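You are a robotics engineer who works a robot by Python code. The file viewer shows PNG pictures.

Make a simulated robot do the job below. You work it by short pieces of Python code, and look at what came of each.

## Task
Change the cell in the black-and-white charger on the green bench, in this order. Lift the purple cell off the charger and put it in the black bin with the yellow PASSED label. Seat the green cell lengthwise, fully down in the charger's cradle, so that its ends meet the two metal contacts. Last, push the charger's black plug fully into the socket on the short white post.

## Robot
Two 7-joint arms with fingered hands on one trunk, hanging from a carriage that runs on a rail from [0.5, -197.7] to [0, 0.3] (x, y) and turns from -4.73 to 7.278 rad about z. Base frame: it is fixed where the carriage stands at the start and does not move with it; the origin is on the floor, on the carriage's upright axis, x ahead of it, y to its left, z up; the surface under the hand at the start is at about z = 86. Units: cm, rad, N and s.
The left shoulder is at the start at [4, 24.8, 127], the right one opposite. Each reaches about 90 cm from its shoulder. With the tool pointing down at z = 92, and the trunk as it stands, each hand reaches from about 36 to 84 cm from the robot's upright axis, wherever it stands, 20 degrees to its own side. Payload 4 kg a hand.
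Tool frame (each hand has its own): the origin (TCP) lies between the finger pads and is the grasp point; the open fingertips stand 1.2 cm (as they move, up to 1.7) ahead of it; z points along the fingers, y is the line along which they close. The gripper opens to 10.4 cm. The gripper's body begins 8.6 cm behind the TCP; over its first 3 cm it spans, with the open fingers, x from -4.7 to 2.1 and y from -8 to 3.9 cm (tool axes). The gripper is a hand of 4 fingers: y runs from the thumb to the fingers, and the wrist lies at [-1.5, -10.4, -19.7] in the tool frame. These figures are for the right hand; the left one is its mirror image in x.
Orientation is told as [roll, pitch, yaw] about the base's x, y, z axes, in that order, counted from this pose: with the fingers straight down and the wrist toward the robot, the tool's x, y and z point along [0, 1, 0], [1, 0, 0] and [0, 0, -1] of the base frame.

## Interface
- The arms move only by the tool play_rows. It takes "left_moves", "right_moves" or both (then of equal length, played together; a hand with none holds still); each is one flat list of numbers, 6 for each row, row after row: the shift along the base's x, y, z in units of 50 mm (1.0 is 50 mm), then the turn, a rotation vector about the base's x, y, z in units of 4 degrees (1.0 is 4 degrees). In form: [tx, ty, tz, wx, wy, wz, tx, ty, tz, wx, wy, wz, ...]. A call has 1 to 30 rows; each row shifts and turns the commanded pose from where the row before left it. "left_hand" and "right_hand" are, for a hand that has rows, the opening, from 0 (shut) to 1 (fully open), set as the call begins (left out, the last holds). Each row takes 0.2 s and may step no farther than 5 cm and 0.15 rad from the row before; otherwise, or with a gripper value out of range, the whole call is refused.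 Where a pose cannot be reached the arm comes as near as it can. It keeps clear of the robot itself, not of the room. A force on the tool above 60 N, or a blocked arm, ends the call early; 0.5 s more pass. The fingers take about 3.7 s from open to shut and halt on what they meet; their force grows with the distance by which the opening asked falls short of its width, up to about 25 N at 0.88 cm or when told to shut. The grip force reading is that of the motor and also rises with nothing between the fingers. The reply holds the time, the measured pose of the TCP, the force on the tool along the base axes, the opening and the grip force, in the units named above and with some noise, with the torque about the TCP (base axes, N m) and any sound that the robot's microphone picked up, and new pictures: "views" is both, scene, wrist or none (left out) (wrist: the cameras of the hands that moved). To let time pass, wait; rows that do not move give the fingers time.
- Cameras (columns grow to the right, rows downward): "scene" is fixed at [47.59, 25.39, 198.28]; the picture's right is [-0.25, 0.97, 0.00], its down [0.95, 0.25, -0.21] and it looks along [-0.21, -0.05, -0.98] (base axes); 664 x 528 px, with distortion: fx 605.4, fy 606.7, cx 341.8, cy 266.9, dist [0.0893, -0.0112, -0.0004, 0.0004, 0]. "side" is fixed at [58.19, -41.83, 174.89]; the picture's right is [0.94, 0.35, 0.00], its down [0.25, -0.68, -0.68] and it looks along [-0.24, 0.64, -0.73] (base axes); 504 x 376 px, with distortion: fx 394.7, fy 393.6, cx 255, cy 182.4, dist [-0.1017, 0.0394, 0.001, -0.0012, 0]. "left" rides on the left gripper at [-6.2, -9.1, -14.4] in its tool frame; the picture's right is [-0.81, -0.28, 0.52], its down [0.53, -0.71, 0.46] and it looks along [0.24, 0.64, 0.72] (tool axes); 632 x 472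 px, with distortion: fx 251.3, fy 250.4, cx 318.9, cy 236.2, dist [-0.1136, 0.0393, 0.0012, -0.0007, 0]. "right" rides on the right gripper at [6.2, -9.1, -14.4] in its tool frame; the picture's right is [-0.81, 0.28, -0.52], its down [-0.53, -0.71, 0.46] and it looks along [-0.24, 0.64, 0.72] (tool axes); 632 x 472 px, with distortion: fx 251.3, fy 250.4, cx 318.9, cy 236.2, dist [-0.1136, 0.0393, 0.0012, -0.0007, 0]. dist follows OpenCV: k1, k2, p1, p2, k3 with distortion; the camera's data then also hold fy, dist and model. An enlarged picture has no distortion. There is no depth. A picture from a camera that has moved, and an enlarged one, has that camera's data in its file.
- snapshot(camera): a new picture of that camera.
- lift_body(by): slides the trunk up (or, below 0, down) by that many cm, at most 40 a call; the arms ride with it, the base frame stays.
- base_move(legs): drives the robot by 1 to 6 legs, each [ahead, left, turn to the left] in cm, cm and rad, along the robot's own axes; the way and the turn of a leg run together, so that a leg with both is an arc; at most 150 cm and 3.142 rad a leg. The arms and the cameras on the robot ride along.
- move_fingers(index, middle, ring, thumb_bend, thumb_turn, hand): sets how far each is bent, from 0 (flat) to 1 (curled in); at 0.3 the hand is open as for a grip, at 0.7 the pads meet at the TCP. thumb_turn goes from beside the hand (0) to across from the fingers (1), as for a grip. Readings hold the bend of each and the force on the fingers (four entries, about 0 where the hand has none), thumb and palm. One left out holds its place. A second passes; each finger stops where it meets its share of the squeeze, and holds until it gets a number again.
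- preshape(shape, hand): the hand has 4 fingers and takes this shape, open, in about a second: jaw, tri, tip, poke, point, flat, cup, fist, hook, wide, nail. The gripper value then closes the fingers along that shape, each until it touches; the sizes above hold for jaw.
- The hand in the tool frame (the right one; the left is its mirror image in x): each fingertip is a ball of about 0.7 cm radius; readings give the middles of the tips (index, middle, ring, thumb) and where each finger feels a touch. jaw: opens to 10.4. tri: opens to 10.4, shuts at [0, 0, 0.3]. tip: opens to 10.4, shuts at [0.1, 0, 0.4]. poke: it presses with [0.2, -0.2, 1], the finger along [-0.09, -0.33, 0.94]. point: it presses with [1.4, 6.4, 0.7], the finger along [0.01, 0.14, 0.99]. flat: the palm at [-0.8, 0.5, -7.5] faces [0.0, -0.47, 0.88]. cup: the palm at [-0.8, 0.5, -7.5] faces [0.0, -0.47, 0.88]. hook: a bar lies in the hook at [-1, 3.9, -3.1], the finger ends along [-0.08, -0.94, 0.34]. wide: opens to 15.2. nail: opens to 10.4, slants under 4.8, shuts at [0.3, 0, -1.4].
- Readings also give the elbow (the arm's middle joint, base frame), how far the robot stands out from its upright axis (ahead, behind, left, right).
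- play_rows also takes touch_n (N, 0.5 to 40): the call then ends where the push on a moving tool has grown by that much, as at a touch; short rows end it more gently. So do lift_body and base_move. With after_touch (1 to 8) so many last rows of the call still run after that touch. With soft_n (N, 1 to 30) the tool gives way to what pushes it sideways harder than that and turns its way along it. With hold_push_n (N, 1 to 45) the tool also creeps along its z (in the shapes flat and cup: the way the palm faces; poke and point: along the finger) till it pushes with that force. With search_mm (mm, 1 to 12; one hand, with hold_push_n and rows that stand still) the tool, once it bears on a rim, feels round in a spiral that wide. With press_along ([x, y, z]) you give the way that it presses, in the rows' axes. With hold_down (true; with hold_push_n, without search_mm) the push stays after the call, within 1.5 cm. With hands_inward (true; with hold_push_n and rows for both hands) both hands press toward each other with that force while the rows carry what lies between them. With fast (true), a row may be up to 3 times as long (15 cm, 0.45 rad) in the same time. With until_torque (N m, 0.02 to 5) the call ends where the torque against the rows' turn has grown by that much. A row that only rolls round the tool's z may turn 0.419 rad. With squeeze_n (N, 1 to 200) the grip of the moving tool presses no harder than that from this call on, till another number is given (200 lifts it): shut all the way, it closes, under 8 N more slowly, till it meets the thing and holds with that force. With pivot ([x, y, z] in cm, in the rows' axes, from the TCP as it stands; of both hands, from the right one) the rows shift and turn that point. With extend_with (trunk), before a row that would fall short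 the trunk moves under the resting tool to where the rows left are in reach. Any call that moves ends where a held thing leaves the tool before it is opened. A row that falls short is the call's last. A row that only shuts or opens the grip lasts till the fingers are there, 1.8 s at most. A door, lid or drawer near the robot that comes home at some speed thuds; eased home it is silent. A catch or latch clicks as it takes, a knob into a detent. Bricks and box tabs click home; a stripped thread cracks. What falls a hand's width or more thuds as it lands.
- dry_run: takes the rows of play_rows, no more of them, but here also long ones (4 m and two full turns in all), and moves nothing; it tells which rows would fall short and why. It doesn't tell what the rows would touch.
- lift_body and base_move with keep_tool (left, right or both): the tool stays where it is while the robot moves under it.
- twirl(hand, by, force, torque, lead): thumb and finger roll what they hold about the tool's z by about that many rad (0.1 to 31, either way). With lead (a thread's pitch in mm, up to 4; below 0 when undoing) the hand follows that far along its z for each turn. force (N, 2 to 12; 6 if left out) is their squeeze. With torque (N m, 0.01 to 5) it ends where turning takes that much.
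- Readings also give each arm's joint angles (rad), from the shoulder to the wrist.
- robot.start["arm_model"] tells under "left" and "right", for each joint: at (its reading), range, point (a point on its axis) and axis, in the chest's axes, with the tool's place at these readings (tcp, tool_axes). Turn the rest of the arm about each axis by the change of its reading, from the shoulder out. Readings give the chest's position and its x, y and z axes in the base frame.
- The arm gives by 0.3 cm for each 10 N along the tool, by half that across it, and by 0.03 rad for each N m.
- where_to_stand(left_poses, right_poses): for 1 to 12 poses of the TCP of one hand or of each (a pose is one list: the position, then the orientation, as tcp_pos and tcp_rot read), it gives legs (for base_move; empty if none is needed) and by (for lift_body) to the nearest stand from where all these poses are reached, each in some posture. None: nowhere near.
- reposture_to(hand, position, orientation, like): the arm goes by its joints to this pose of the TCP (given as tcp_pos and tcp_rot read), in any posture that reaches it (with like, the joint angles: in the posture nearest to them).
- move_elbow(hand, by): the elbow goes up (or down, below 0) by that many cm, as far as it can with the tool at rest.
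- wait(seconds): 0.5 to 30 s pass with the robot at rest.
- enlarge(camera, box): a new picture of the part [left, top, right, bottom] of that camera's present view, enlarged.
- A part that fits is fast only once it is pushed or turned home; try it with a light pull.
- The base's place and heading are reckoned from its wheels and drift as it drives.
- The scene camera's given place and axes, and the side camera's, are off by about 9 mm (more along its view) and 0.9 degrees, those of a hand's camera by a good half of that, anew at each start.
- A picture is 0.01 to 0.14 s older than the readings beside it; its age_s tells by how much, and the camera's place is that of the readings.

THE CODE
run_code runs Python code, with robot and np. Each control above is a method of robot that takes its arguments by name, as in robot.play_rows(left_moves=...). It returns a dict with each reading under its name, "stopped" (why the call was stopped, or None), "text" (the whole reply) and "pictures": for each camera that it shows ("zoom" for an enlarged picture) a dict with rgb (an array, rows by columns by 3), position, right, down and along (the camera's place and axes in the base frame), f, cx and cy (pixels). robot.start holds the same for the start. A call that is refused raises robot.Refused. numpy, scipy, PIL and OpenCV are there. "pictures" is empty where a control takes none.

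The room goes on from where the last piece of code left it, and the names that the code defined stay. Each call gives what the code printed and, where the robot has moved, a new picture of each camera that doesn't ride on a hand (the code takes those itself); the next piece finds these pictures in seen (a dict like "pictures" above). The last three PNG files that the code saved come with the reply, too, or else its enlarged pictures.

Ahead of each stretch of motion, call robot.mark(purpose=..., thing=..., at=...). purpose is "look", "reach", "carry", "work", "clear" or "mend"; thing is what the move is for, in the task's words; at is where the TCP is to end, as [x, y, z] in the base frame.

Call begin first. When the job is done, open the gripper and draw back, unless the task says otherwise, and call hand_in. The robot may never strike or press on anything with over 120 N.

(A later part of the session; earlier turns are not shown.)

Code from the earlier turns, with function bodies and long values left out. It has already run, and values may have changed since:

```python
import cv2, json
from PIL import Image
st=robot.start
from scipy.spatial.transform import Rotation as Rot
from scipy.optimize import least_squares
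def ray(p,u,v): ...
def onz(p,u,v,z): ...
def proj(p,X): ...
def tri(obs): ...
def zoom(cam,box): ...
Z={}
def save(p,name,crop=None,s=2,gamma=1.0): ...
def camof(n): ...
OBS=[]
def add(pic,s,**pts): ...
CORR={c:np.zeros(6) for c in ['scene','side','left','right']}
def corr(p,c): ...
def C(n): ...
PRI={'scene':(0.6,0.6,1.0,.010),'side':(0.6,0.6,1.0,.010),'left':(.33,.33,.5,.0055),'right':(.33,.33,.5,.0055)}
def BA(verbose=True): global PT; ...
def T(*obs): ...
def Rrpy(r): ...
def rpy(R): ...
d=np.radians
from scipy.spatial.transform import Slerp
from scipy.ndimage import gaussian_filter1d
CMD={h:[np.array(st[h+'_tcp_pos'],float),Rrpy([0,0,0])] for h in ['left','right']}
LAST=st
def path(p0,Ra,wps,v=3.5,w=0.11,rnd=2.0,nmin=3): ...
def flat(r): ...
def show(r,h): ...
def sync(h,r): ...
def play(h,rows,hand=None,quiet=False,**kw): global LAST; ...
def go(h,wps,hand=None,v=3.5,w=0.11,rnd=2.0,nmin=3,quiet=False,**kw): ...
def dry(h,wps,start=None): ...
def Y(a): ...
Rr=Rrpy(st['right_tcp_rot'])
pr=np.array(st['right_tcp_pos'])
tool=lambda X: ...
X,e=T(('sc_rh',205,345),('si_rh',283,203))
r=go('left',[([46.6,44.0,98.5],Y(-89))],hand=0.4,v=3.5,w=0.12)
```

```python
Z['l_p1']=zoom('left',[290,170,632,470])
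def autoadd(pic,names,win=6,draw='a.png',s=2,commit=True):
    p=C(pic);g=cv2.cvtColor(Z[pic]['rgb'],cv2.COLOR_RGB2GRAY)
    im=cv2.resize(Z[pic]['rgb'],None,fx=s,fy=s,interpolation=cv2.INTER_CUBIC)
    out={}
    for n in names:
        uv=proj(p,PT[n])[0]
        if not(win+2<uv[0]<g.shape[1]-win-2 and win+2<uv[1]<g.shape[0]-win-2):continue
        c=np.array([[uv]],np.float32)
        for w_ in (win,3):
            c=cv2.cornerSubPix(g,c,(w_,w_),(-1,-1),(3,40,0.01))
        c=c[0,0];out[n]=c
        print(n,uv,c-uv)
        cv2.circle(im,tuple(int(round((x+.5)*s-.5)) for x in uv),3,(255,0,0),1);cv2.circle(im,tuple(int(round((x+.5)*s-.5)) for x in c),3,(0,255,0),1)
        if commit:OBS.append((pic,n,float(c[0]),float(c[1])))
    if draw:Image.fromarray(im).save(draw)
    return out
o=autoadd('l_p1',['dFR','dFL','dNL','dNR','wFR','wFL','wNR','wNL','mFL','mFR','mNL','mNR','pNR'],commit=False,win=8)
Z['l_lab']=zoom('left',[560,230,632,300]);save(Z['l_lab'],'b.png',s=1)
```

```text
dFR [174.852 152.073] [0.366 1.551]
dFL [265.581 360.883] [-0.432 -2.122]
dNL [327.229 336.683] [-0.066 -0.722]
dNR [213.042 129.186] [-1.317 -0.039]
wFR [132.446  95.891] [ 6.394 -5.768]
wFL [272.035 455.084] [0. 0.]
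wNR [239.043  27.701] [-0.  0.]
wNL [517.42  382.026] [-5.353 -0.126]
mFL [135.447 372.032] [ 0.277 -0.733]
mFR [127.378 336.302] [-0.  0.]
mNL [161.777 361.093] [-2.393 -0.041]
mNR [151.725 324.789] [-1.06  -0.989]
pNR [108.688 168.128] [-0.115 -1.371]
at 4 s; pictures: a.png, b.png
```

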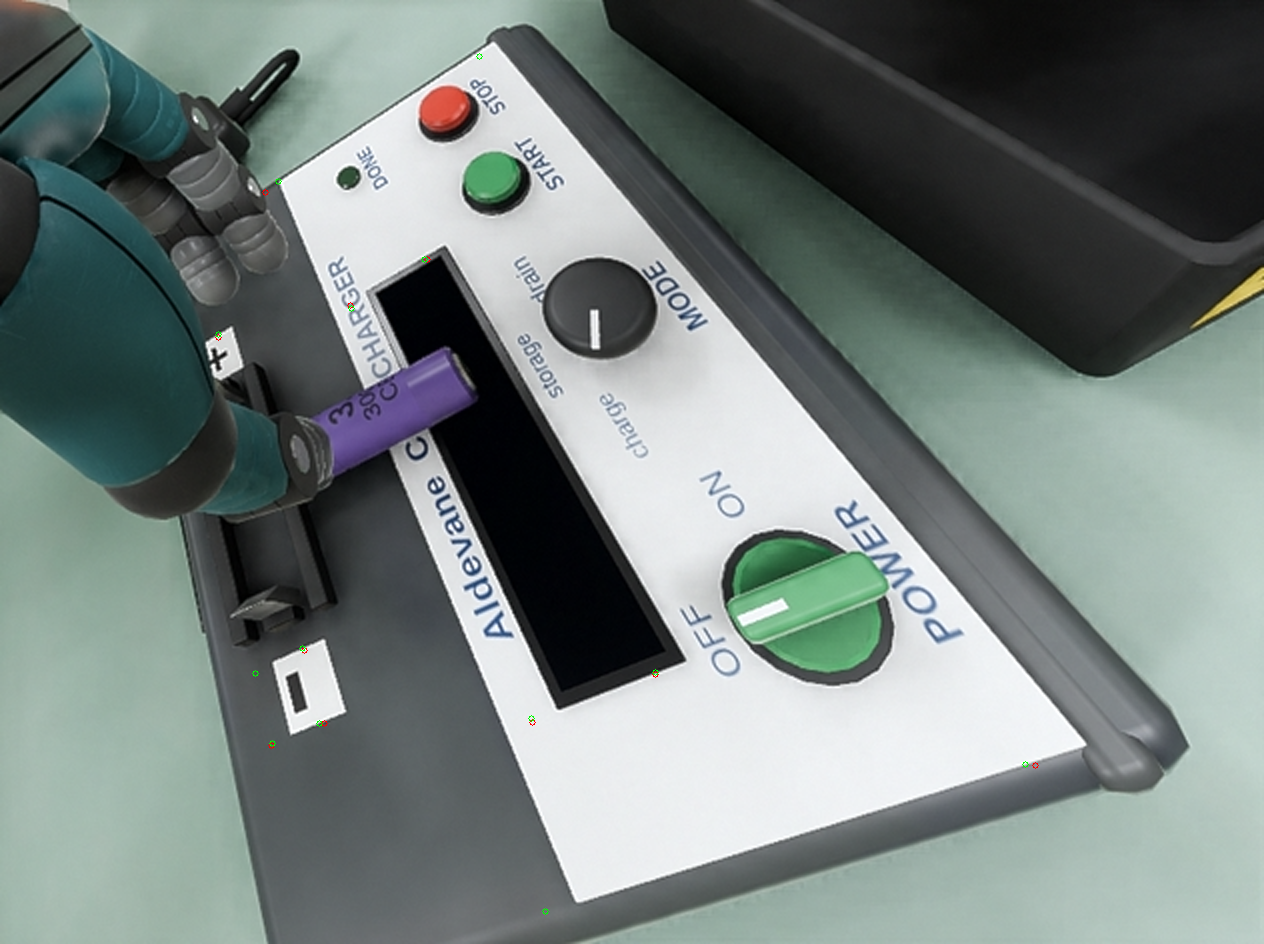

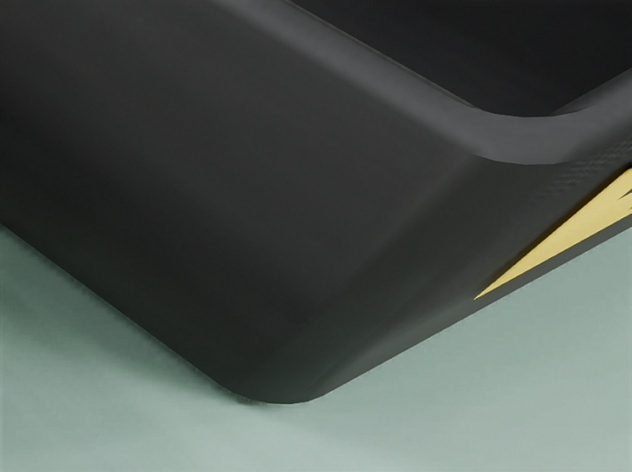

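```python
add('l_p1',2,dFR=(368,291),dFL=(559,710),dNL=(687,661),dNR=(444,245),wFR=(280,182),wFL=(577,903),wNR=(494,43),wNL=(1086,746),mFL=(291,734),mFR=(273,660),mNL=(346,713),mNR=(324,640),pNR=(234,326),led=(349,177))
add('l_p1full',2,gC=(704,134))
add('sc_rh2',2,tA=(430,392),tB=(578,433),tC=(423,551),tD=(567,592),tE=(600,361),tF=(403,331))
add('si_rh2',2,tA=(437,230),tB=(459,182),tC=(520,306),tD=(540,256),tE=(408,177),tF=(315,247))
add('sc_p1',1.5,tA=(586,609),tB=(602,523),tC=(487,582),tD=(503,497),tE=(644,542),tF=(632,653))
def pose(h,r): return (h,np.array(r[h+'_tcp_pos'],float),Rrpy(r[h+'_tcp_rot']))
HP={'sc_rh2':pose('right',st),'si_rh2':pose('right',st),'sc_p1':pose('left',LAST)}
GRP={'l_p1':'p1','l_p1full':'p1','sc_p1':'p1','sc_rh2':'r0','si_rh2':'r0'}
def grp(n):
    if n in GRP: return GRP[n]
    return {'left':'l0','right':'r0'}.get(camof(n))
GC={}
def gcorr(q,g):
    q=dict(q);Rg=Rot.from_rotvec(g[3:]).as_matrix()
    q['position']=q['position']+g[:3]
    for k in ('right','down','along'):q[k]=Rg@q[k]
    return q
START_PICS=set(Z)
def C(n):
    q=corr(Z[n],CORR[camof(n)])
    if camof(n) in('left','right') and (n in GRP or n in START_PICS) and grp(n) in GC:q=gcorr(q,GC[grp(n)])
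    return q
def istool(n): return n[0]=='t' and n[1].isupper()
def BA(verbose=True):
    global PT
    names=sorted({o[1] for o in OBS if len({oo[0] for oo in OBS if oo[1]==o[1]})>1})
    X0=[PT[n] if n in PT else (np.array([-1.5,-2,-12.]) if istool(n) else tri([(C(o[0]),o[2],o[3]) for o in OBS if o[1]==n])[0]) for n in names]
    cams=list(CORR);gs=sorted({grp(o[0]) for o in OBS}-{None});k0=24+6*len(gs)
    by={}
    for o in OBS:
        if o[1] in names: by.setdefault(o[0],[]).append(o)
    def res(x,detail=False):
        cc={c:x[6*i:6*i+6] for i,c in enumerate(cams)};gg={g:x[24+6*i:30+6*i] for i,g in enumerate(gs)}
        P=dict(zip(names,x[k0:].reshape(-1,3)));r=[];det=[]
        for pic,os_ in by.items():
            q=corr(Z[pic],cc[camof(pic)])
            if camof(pic) in('left','right'):q=gcorr(q,gg[grp(pic)])
            Xs=[]
            for o in os_:
                X=P[o[1]]
                if istool(o[1]):
                    h,p,R=HP[pic];X=p+R@(X*([-1,1,1] if h=='left' else 1))+gg[grp(pic)][:3]
                Xs.append(X)
            e=proj(q,Xs)-np.array([o[2:] for o in os_]);r+=list(e.ravel()/0.8);det+=[(pic,o[1],ee) for o,ee in zip(os_,e)]
        for c in cams:
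            a=PRI[c]; r+=list(cc[c][:3]/np.array(a[:3]))+list(cc[c][3:]/a[3])
        for g in gs: r+=list(gg[g][:3]/0.06)+list(gg[g][3:]/0.002)
        return det if detail else np.array(r)
    x0=np.concatenate([CORR[c] for c in cams]+[GC.get(g,np.zeros(6)) for g in gs]+list(X0))
    s=least_squares(res,x0,loss='soft_l1',f_scale=2,x_scale='jac')
    for i,c in enumerate(cams): CORR[c]=s.x[6*i:6*i+6]
    for i,g in enumerate(gs): GC[g]=s.x[24+6*i:30+6*i]
    PT=dict(zip(names,s.x[k0:].reshape(-1,3)))
    cov=np.linalg.pinv(s.jac.T@s.jac);sd=dict(zip(names,np.sqrt(np.diag(cov))[k0:].reshape(-1,3)))
    for c in cams: print(c,CORR[c][:3],np.degrees(CORR[c][3:]))
    for g in gs: print(g,GC[g][:3],np.degrees(GC[g][3:]))
    for n in names:
        if verbose is True or n in verbose: print(n,PT[n],sd[n])
    det=res(s.x,True); print('rms',np.sqrt(np.mean([e@e for _,_,e in det])))
    for dd in det:
        if np.linalg.norm(dd[2])>2: print('big',dd)
BA()
print('purple centre',T(('sc_cr',350,184),('si_cr',216,167),('l_cr',342,311)))
print('purple near end',T(('sc_cr',373,71),('l_cr',398,391),('l_p1',463/2,373/2)))
```

```text
scene [ 0.927 -0.036 -1.045] [ 0.286 -0.198 -0.29 ]
side [0.012 0.007 0.668] [ 0.562 -0.476  0.732]
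left [-0.173  0.208 -0.013] [ 0.443 -0.192  0.05 ]
right [-0.449 -0.001 -0.5  ] [ 0.016 -0.364 -0.048]
l0 [ 0.018 -0.013 -0.011] [-0.026 -0.037  0.002]
p1 [-0.008  0.021  0.012] [-0.013 -0.034 -0.021]
r0 [-0.008 -0.017 -0.002] [0.026 0.022 0.025]
bFL [59.665 26.063 86.343] [0.158 0.14  0.361]
bFR [59.697 13.28  86.312] [0.163 0.177 0.359]
bNL [53.842 26.043 86.285] [0.143 0.136 0.419]
bNR [53.865 13.248 86.475] [0.146 0.165 0.346]
boltL [56.74  25.395 86.69 ] [0.149 0.138 0.36 ]
boltR [56.76  13.938 86.656] [0.154 0.171 0.357]
dFL [45.07  52.513 91.393] [0.12  0.105 0.37 ]
dFR [45.094 40.044 91.349] [0.113 0.098 0.353]
dNL [41.954 52.497 91.37 ] [0.113 0.105 0.373]
dNR [42.008 40.011 91.397] [0.108 0.097 0.353]
gC [27.25  -9.158 86.935] [0.173 0.223 0.367]
hL [52.91  20.54  98.536] [0.14  0.133 0.34 ]
hR [52.927 18.637 98.528] [0.141 0.14  0.339]
led [43.843 35.283 91.517] [0.11  0.1   0.348]
mFL [52.307 50.929 91.09 ] [0.137 0.106 0.365]
mFR [52.316 49.129 91.066] [0.138 0.105 0.368]
mNL [50.522 50.946 91.116] [0.133 0.105 0.366]
mNR [50.541 49.134 91.082] [0.132 0.103 0.366]
pFL [52.286 39.983 91.148] [0.129 0.102 0.351]
pFR [52.323 38.219 91.098] [0.129 0.103 0.349]
pNL [50.493 39.99  91.123] [0.125 0.1   0.351]
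pNR [50.512 38.194 91.091] [0.124 0.101 0.35 ]
tA [ -2.471  -2.371 -13.21 ] [0.113 0.111 0.316]
tB [ -0.068  -2.366 -13.189] [0.111 0.111 0.316]
tC [ -2.464   0.082 -11.365] [0.113 0.107 0.316]
tD [ -0.051   0.102 -11.366] [0.111 0.107 0.315]
tE [ -0.176  -3.579 -13.121] [0.112 0.113 0.317]
tF [ -3.407  -3.636 -13.049] [0.115 0.137 0.318]
wFL [46.523 55.63  91.202] [0.128 0.112 0.378]
wFR [46.557 33.28  91.194] [0.116 0.104 0.348]
wNL [36.626 55.633 91.197] [0.107 0.115 0.38 ]
wNR [36.627 33.27  91.121] [0.1   0.102 0.35 ]
rms 3.534539299110823
big ('l_cr', 'mNL', array([2.644, 0.324]))
big ('sc_rh2', 'tE', array([-0.793, -2.361]))
big ('sc_rh2', 'tF', array([  0.993, -15.757]))
big ('si_rh2', 'tF', array([31.717, -0.709]))
big ('sc_p1', 'tE', array([-0.105, -3.115]))
big ('sc_p1', 'tF', array([-5.748,  0.965]))
purple centre (array([46.423, 44.476, 91.844]), array([0.05, 0.05, 0.09]))
purple near end (array([43.3  , 44.441, 91.924]), array([0.06, 0.  , 0.06]))
at 4 s; pictures: none, as the robot has not moved
```

```python
OBS[:]=[o for o in OBS if o[1] not in('tF','tE') and not(o[0]=='l_cr' and o[1]=='mNL')]
BA(['pNL','hL','gC','bNL'])
def tips(h,r): 
    _,p,R=pose(h,r);return p+np.array(r[h+'_fingertips'])@R.T
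def overlay(pic,name,balls=(),lines=(),s=2,gamma=.7):
    p=C(pic);im=(255*(Z[pic]['rgb']/255.)**gamma).astype(np.uint8);im=cv2.resize(im,None,fx=s,fy=s,interpolation=cv2.INTER_CUBIC)
    px=lambda X:tuple(int(round((x+.5)*s-.5)) for x in proj(p,X)[0])
    for X,rad in balls:
        dep=(np.array(X)-p['position'])@p['along'];cv2.circle(im,px(X),max(2,int(rad*p['f']/dep*s)),(255,0,0),1,cv2.LINE_AA)
    for A,B in lines: cv2.line(im,px(A),px(B),(255,255,0),1,cv2.LINE_AA)
    Image.fromarray(im).save(name)
Z['l_p1t']=zoom('left',[270,180,390,270]);GRP['l_p1t']='p1'
R_p1=LAST
overlay('l_p1t','a.png',[(x,.7) for x in tips('left',LAST)])
overlay('r_self','b.png',[(x,.7) for x in tips('right',st)])
overlay('si_p1','c.png',[(x,.7) for x in list(tips('right',st))+list(tips('left',LAST))])
```

```text
scene [ 0.946  0.036 -1.006] [ 0.33  -0.205 -0.342]
side [0.004 0.001 0.591] [ 0.565 -0.493  0.658]
left [-0.13   0.144 -0.045] [ 0.374 -0.241  0.082]
right [-0.453  0.034 -0.513] [ 0.055 -0.39  -0.058]
l0 [ 0.008 -0.013 -0.002] [-0.011 -0.035  0.005]
p1 [0.    0.012 0.003] [-0.013 -0.027 -0.021]
r0 [-0.007 -0.008 -0.002] [0.029 0.019 0.03 ]
bNL [53.81  26.066 86.324] [0.142 0.135 0.416]
gC [27.242 -9.17  86.868] [0.174 0.223 0.365]
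hL [52.882 20.562 98.552] [0.14  0.133 0.337]
pNL [50.454 40.001 91.161] [0.123 0.1   0.348]
rms 0.4989109944428596
at 4 s; pictures: a.png, b.png, c.png
```

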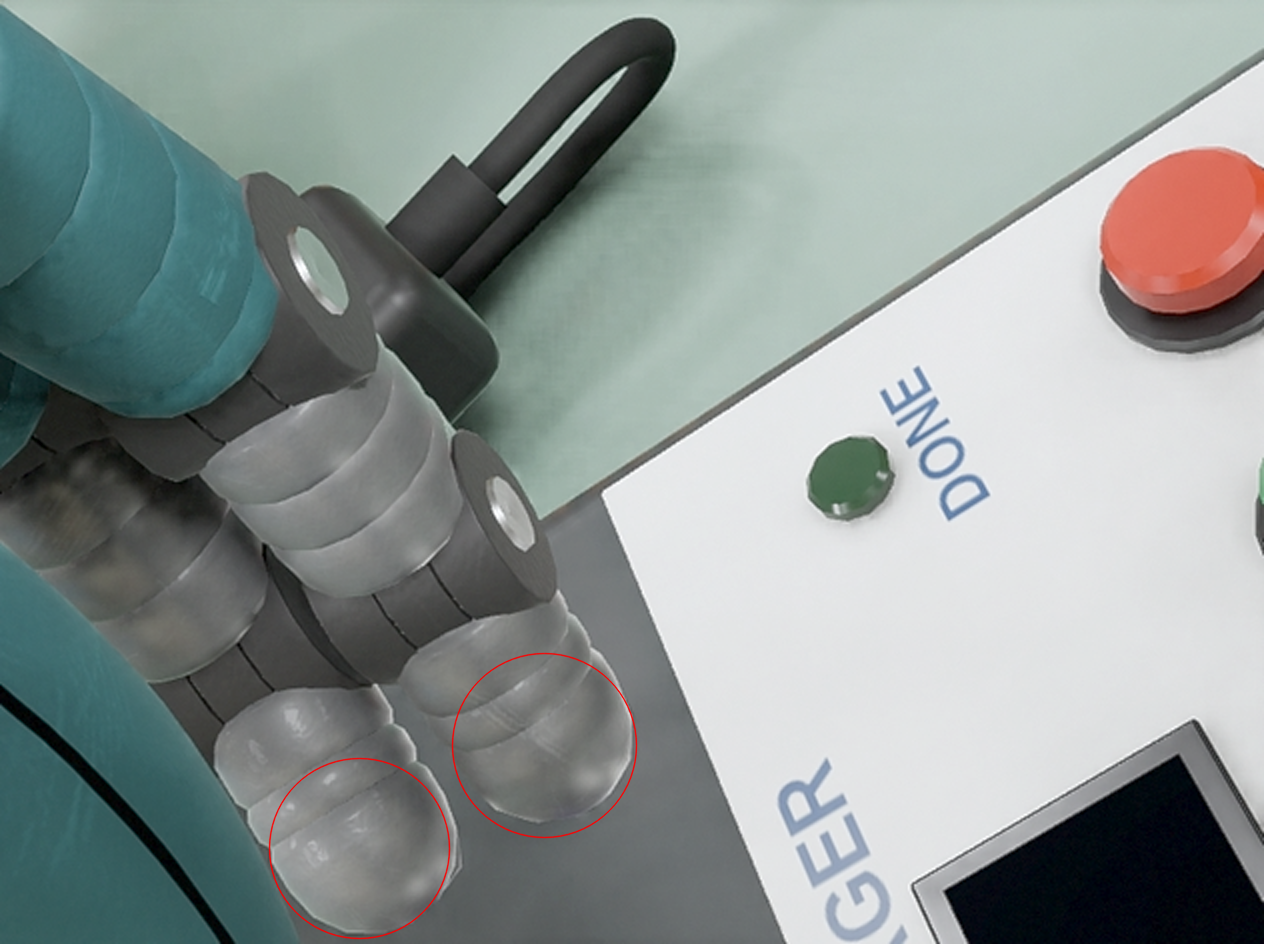

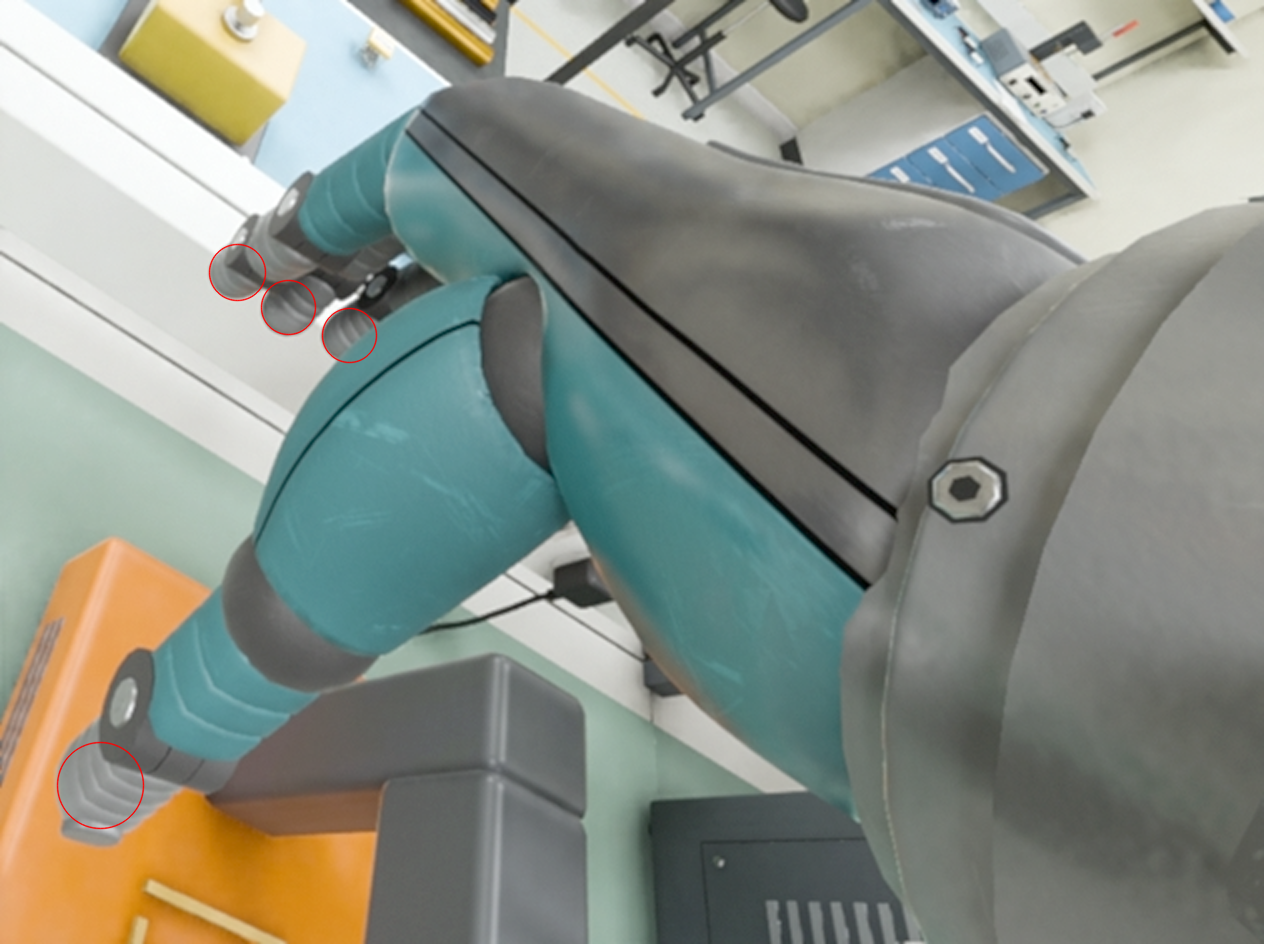

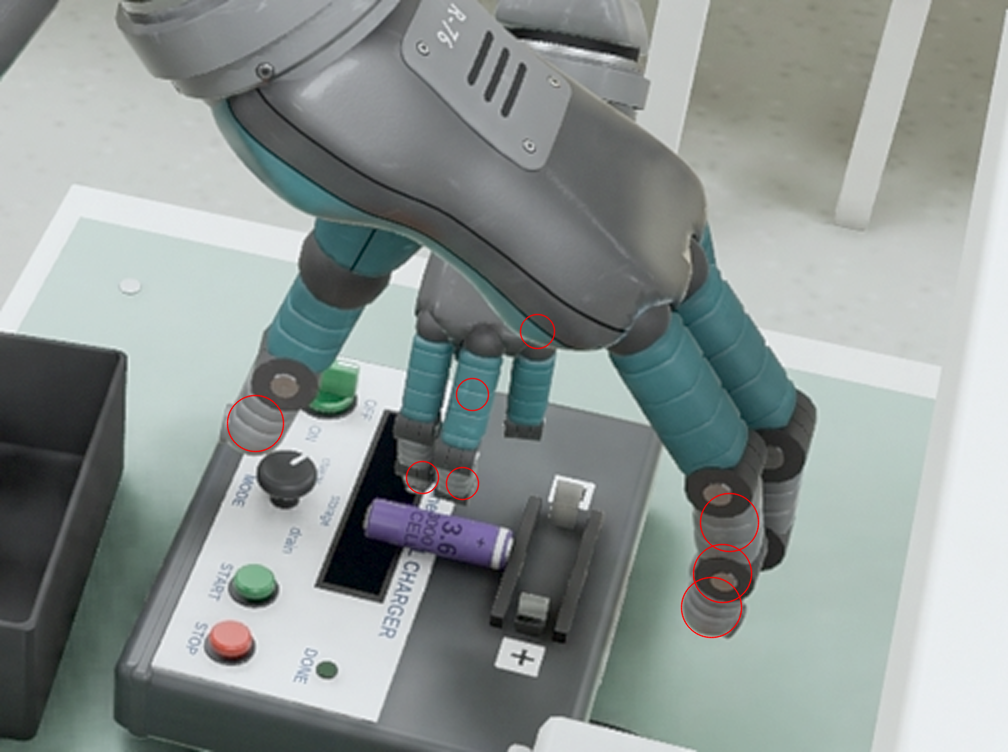

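```python
robot.mark(purpose='reach',thing='purple cell',at=[46.45,44.4,92.45])
off=np.array(LAST['left_tcp_pos'])-CMD['left'][0];print(off)
r=go('left',[([46.45,44.33,92.47],None)],v=1.5,quiet=True)
show(r,'left')
if r['stopped'] is None and abs(r['left_contact_force'][2])<5:
    r=play('left',np.zeros((1,6)),hand=0.0,squeeze_n=12)
Z['l_p2']=zoom('left',[240,160,480,380]);save(Z['l_p2'],'a.png',s=1.5,gamma=.8)
```

```text
[0.04 0.15 0.  ]
t 6.4 stopped: None
  tcp_pos [46.48, 44.33, 92.32]
  tcp_rot [0.0, 0.0, -1.554]
  contact_force [0.0, 0.7, 1.2]
  torque [-0.02, 0.0, -0.02]
  grip_width 4.02
  grip_force 0.1
  finger forces [0.0, 0.0, 0.1, 0.1, 0.0, 0.0]
  fingertips [[-0.92, 2.72, 0.49], [0.75, 2.75, 0.36], [2.45, -0.79, -5.57], [-0.01, -2.91, 0.33]]
  joint angles [0.375, 1.086, -0.34, 1.428, 1.759, -1.552, -1.531]
  elbow [12.51, 52.83, 113.37]
 | left joints allow a turn about the tool's z of: [1.745, -4.014]
 | chest position: [-0.04, -0.09, 127.07]
t 8.3 stopped: None
  tcp_pos [46.48, 44.34, 92.32]
  tcp_rot [0.0, 0.0, -1.554]
  contact_force [0.4, -0.9, -0.5]
  torque [0.02, -0.02, 0.04]
  grip_width 1.35
  grip_force 12.0
  finger forces [5.5, 6.0, 0.0, 0.1, 11.4, 0.0]
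  fingertips [[-0.79, 1.31, 0.39], [0.8, 1.31, 0.38], [2.5, -0.7, -6.11], [0.05, -1.35, 0.27]]
  joint angles [0.375, 1.086, -0.34, 1.428, 1.759, -1.552, -1.531]
  elbow [12.51, 52.83, 113.37]
 | left_mean force: [-0.09, -0.02, 0.08]
 | left_touch: [[-0.79, 0.71, 0.42], [0.82, 0.75, 0.31], -, [0.02, -0.86, 0.3]]
 | left joints allow a turn about the tool's z of: [1.745, -4.014]
 | chest position: [-0.04, -0.09, 127.07]
at 8 s; pictures: scene, side, a.png
```

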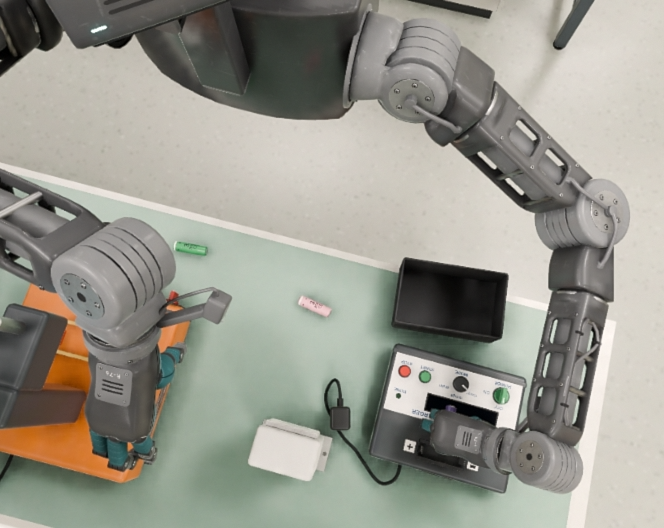

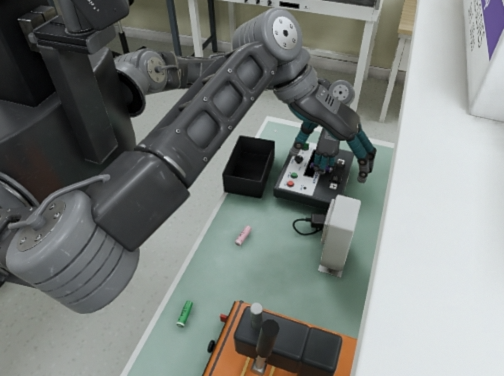

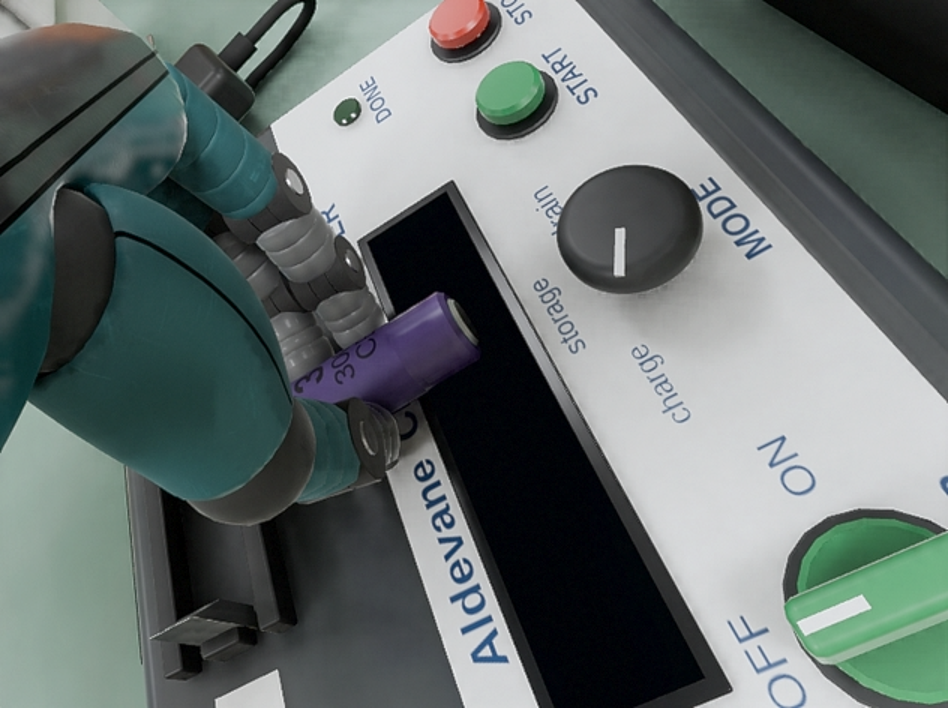

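```python
print('bin',T(('sc_lh',58,266),('l_p1full',853/2,263/2),('si_rh',147,339)),T(('sc_lh',290,297),('si_rh',181,282)),T(('sc_lh',84,121),('l_p1full',1036/2,122/2),('si_rh',67,329)),T(('sc_lh',302,155),('si_rh',86,271)))
robot.mark(purpose='carry',thing='purple cell to the PASSED bin',at=[24.6,41.5,88.0])
r=go('left',[([46.2,44.3,98.5],None),([25.5,43.8,98.5],Y(-84))],v=3.0,rnd=1.5)
Z['l_p3full']=robot.snapshot(camera='left')['pictures']['left'];save(Z['l_p3full'],'a.png',s=2,gamma=.7)
```

```text
bin (array([31.832, 32.264, 95.405]), array([1.59, 1.05, 1.86])) (array([30.134, 50.272, 93.353]), array([0.13, 0.13])) (array([19.736, 30.781, 94.841]), array([0.88, 1.34, 2.08])) (array([15.944, 48.443, 92.799]), array([2.21, 2.21]))
t 11.2 stopped: None
  tcp_pos [25.6, 43.93, 98.46]
  tcp_rot [0.005, -0.002, -1.468]
  contact_force [0.0, -0.7, -1.6]
  torque [0.01, -0.01, -0.01]
  grip_width 1.32
  grip_force 12.3
  finger forces [4.7, 6.0, 0.0, 0.0, 10.6, 0.0]
  fingertips [[-0.79, 1.31, 0.39], [0.8, 1.31, 0.38], [2.44, -0.4, -6.51], [0.05, -1.35, 0.27]]
  joint angles [0.478, 2.114, -1.105, 2.142, 2.581, -0.916, -1.916]
  elbow [-1.36, 54.14, 140.37]
 | left_touch: [[-0.82, 0.85, 0.44], [0.78, 0.82, 0.4], -, [-0.05, -0.92, 0.31]]
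 | left joints allow a turn about the tool's z of: [2.269, -1.222]
 | chest position: [-0.04, -0.09, 127.1]
at 11 s; pictures: scene, side, a.png
```

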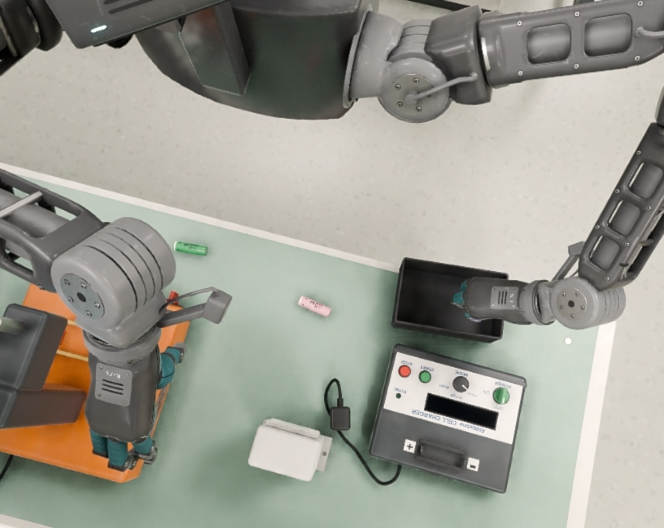

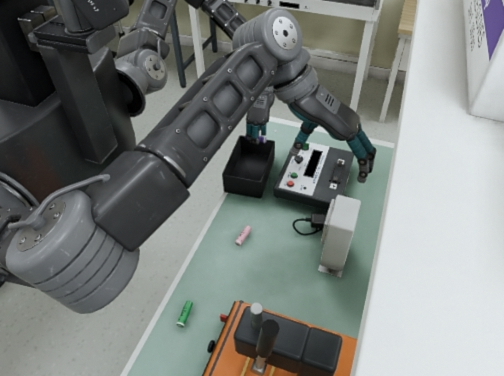

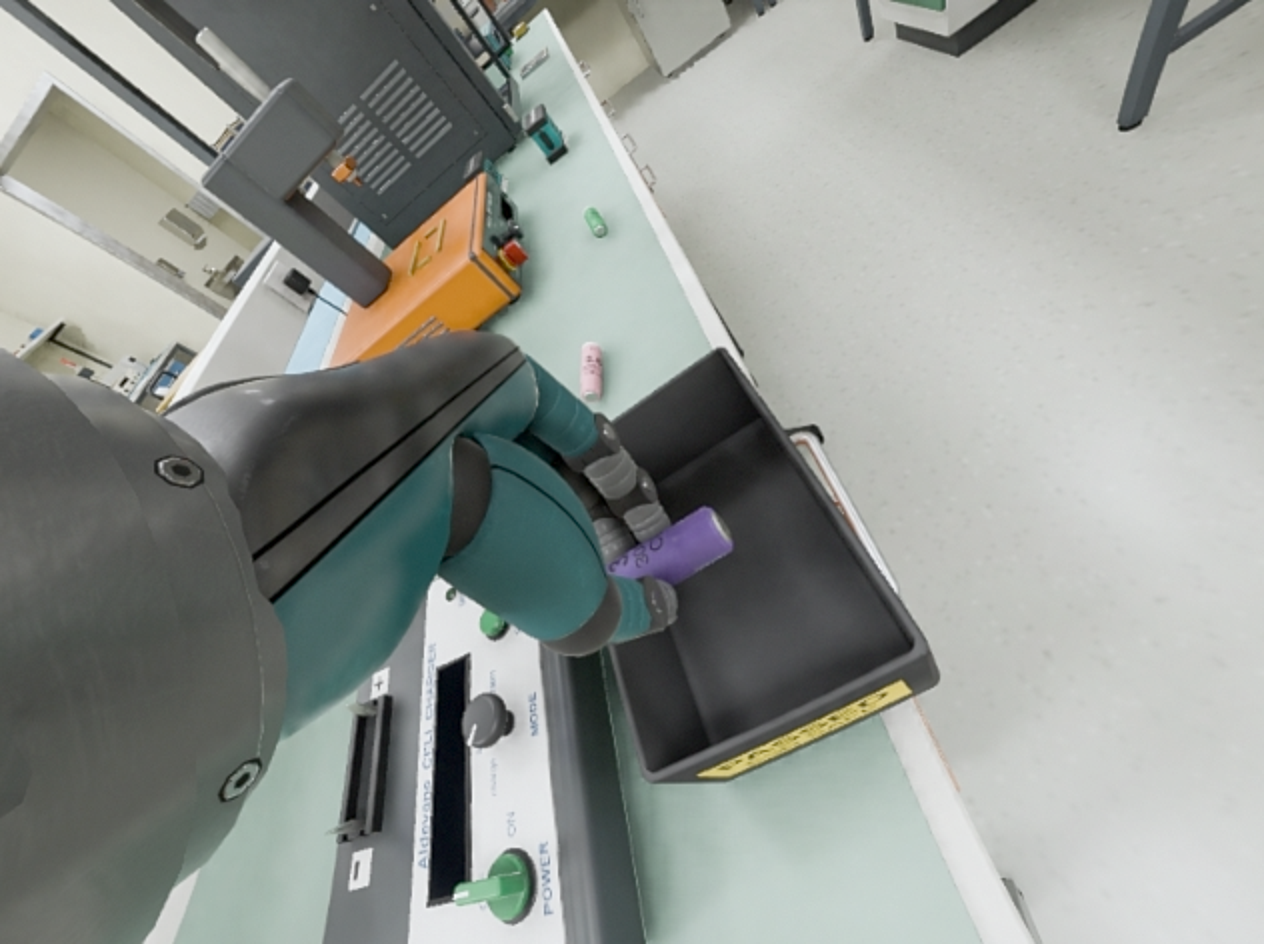

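```python
GRP['l_p3full']='p3'
print(T(('sc_lh',84,121),('l_p3full',724/2,348/2)),T(('sc_lh',302,155),('l_p3full',932/2,652/2)),T(('sc_lh',290,297),('l_p3full',645/2,780/2)),T(('sc_lh',58,266),('l_p1full',853/2,263/2)))
print('floor',T(('l_p3full',760/2,420/2),('l_p1full',1023/2,245/2)))
Z['l_p3']=zoom('left',[150,300,300,470]);GRP['l_p3']='p3'
o=autoadd('l_p3',['dFR','dFL','dNL','dNR','mFL','mFR','mNL','mNR','pNR','pNL','pFL'],commit=False,win=4)
Z['l_p3g']=zoom('left',[220,70,340,210]);GRP['l_p3g']='p3';save(Z['l_p3g'],'b.png',s=2)
r=dry('left',[([24.6,41.5,95],None),([24.6,41.5,87.8],None),([24.6,41.5,97],None),([38,22,97],Y(-50)),([34,0,95],Y(-15)),([27.3,-9.2,92],Y(5)),([27.3,-9.2,87.2],None),([28,-9,92],None),([38,5,96],Y(0)),([44,28,98],Y(0)),([51.4,44.4,97],None),([51.4,44.4,92.5],None)])
```

```text
(array([20.04 , 30.411, 93.071]), array([0.04, 0.04])) (array([18.137, 48.917, 92.948]), array([0.05, 0.05])) (array([30.108, 50.123, 93.053]), array([0.26, 0.26])) (array([32.166, 31.388, 93.337]), array([0.54, 0.54]))
floor (array([20.536, 30.34 , 85.744]), array([0.02, 0.02]))
dFR [303.388  89.952] [3.167 1.513]
dFL [277.907 424.015] [-0. -0.]
dNL [337.848 408.595] [ 2.873 -1.908]
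dNR [347.17   67.699] [-0. -0.]
mFL [172.172 401.852] [-0. -0.]
mFR [180.778 348.955] [0. 0.]
mNL [199.381 394.331] [-0. -0.]
mNR [206.14  340.796] [ 0. -0.]
pNR [240.696  89.968] [3.827 1.724]
pNL [235.724 123.893] [0. 0.]
pFL [213.18  134.331] [0. 0.]
every row is in reach
left fingertips at the last pose, as now bent (base frame): [[52.7, 43.7, 92.0], [52.7, 45.3, 92.0], [51.0, 47.0, 98.9], [50.0, 44.5, 92.1]]
at 11 s; pictures: scene, side, a.png, b.png
```

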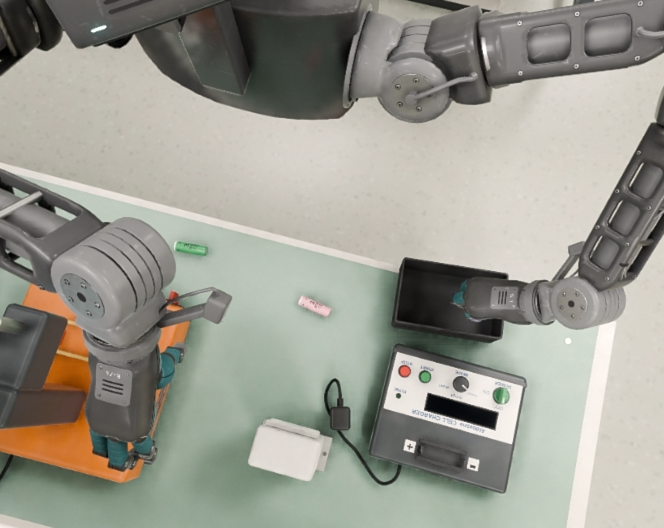

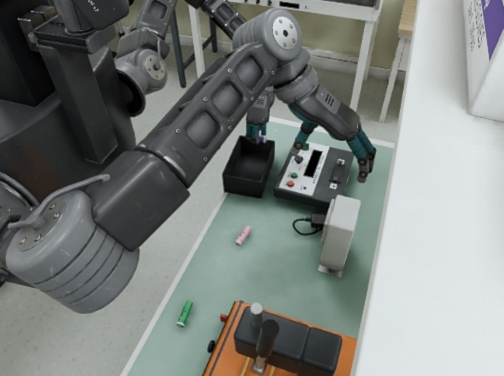

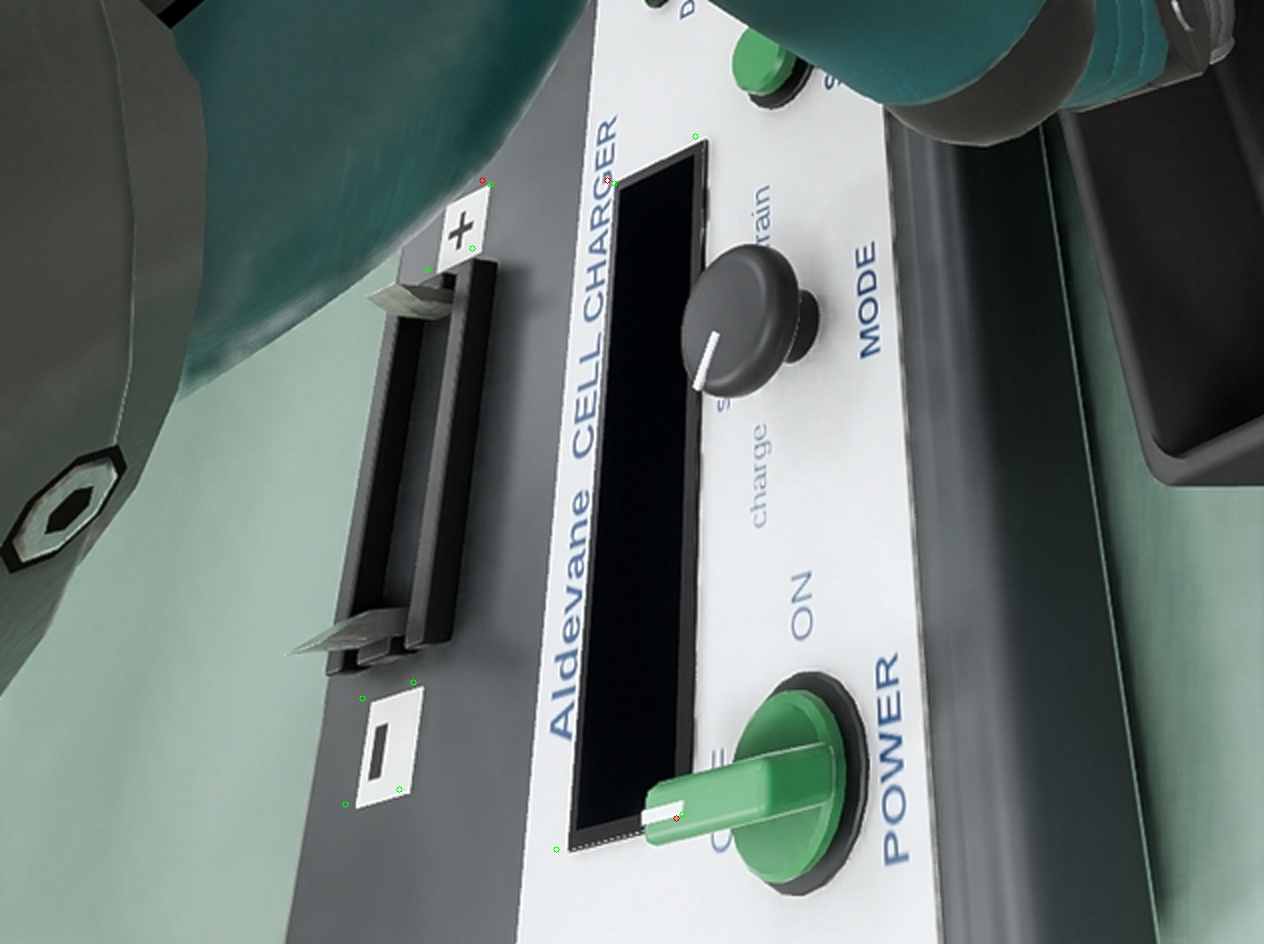

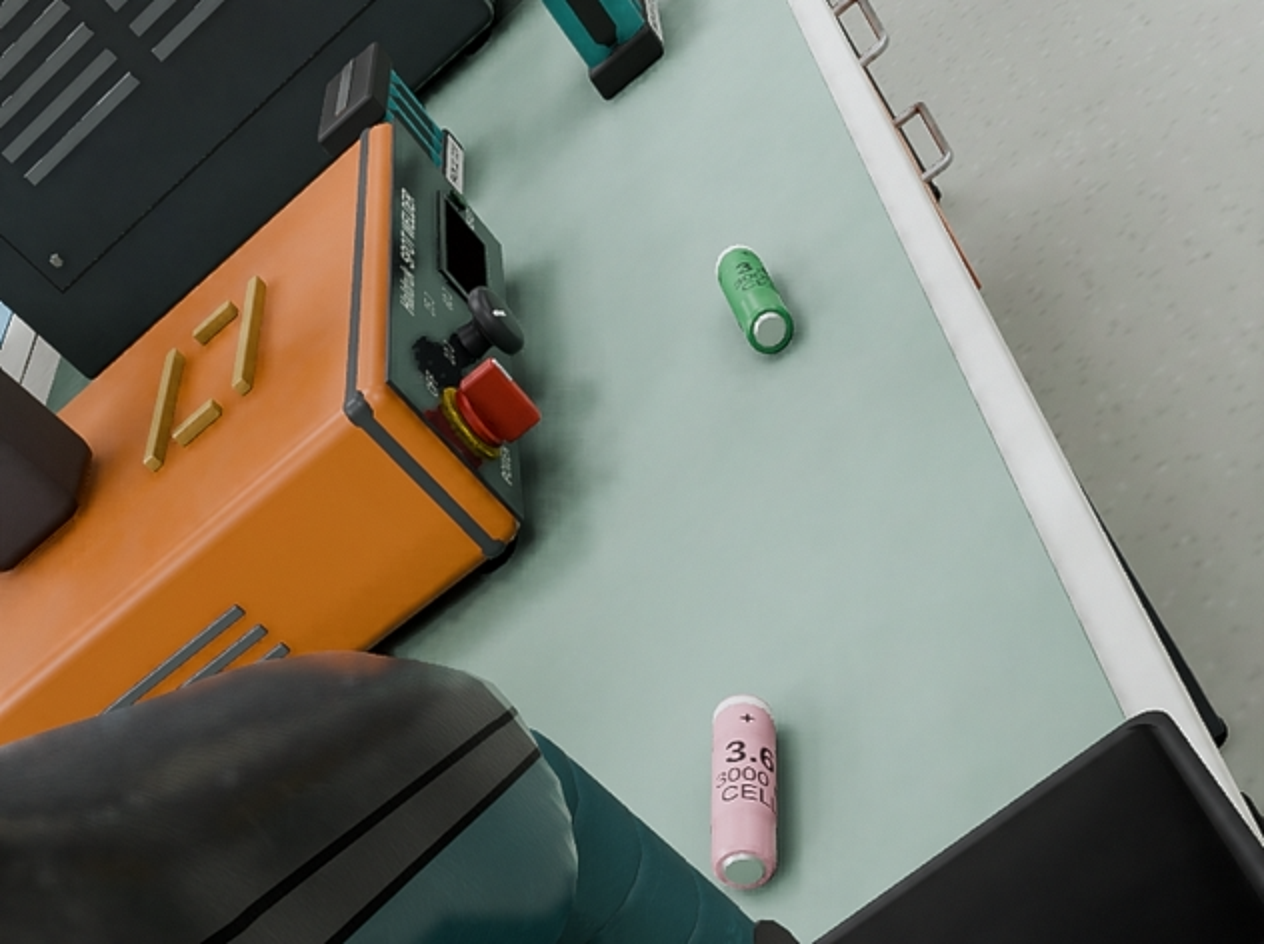

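```python
add('l_p3',2,dFR=(616,184),dFL=(569,851),dNR=(708,139),mFL=(356,808),mFR=(372,703),mNL=(411,794),mNR=(424,686),pNR=(490,184))
add('l_p3g',2,gC=(755,298))
robot.mark(purpose='carry',thing='purple cell to the PASSED bin',at=[24.4,41.0,87.4])
r=go('left',[([24.4,41.0,95],None),([24.35,41.0,88.6],None)],v=2.2,rnd=1.5,quiet=True)
print(r['left_tcp_pos'],r['left_contact_force'],r['stopped'])
r=play('left',[[0,0,-0.06,0,0,0]]*6,touch_n=3)
Z['l_p4']=zoom('left',[240,160,480,380]);save(Z['l_p4'],'a.png',s=1.5,gamma=.6)
```

```text
[24.27, 40.93, 88.64] [-0.5, -0.3, -1.2] None
t 14.6 stopped: stopped in row 5 (left hand): the force on the tool changed by as much as was asked; the commanded pose now lies on the row's line, as far along as the tool got
  tcp_pos [24.37, 40.99, 87.7]
  tcp_rot [0.003, -0.002, -1.468]
  contact_force [-0.2, 0.2, -0.4]
  torque [-0.01, -0.01, -0.02]
  grip_width 1.33
  grip_force 12.3
  finger forces [4.9, 6.1, 0.1, 0.0, 10.9, 0.1]
  fingertips [[-0.79, 1.31, 0.39], [0.8, 1.31, 0.38], [2.44, -0.4, -6.51], [0.05, -1.53, 0.29]]
  joint angles [0.389, 1.885, -1.229, 2.098, 2.435, -0.686, -1.929]
  elbow [2.22, 56.56, 134.17]
 | left_touch: [[-0.79, 0.77, 0.4], [0.78, 0.72, 0.35], -, [0.0, -0.86, 0.35]]
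 | left joints allow a turn about the tool's z of: [2.443, -1.571]
 | chest position: [-0.04, -0.09, 127.1]
 | stopped in row 5 (left hand): the force on the tool changed by as much as was asked; the commanded pose now lies on the row's line, as far along as the tool got
at 15 s; pictures: scene, side, a.png
```

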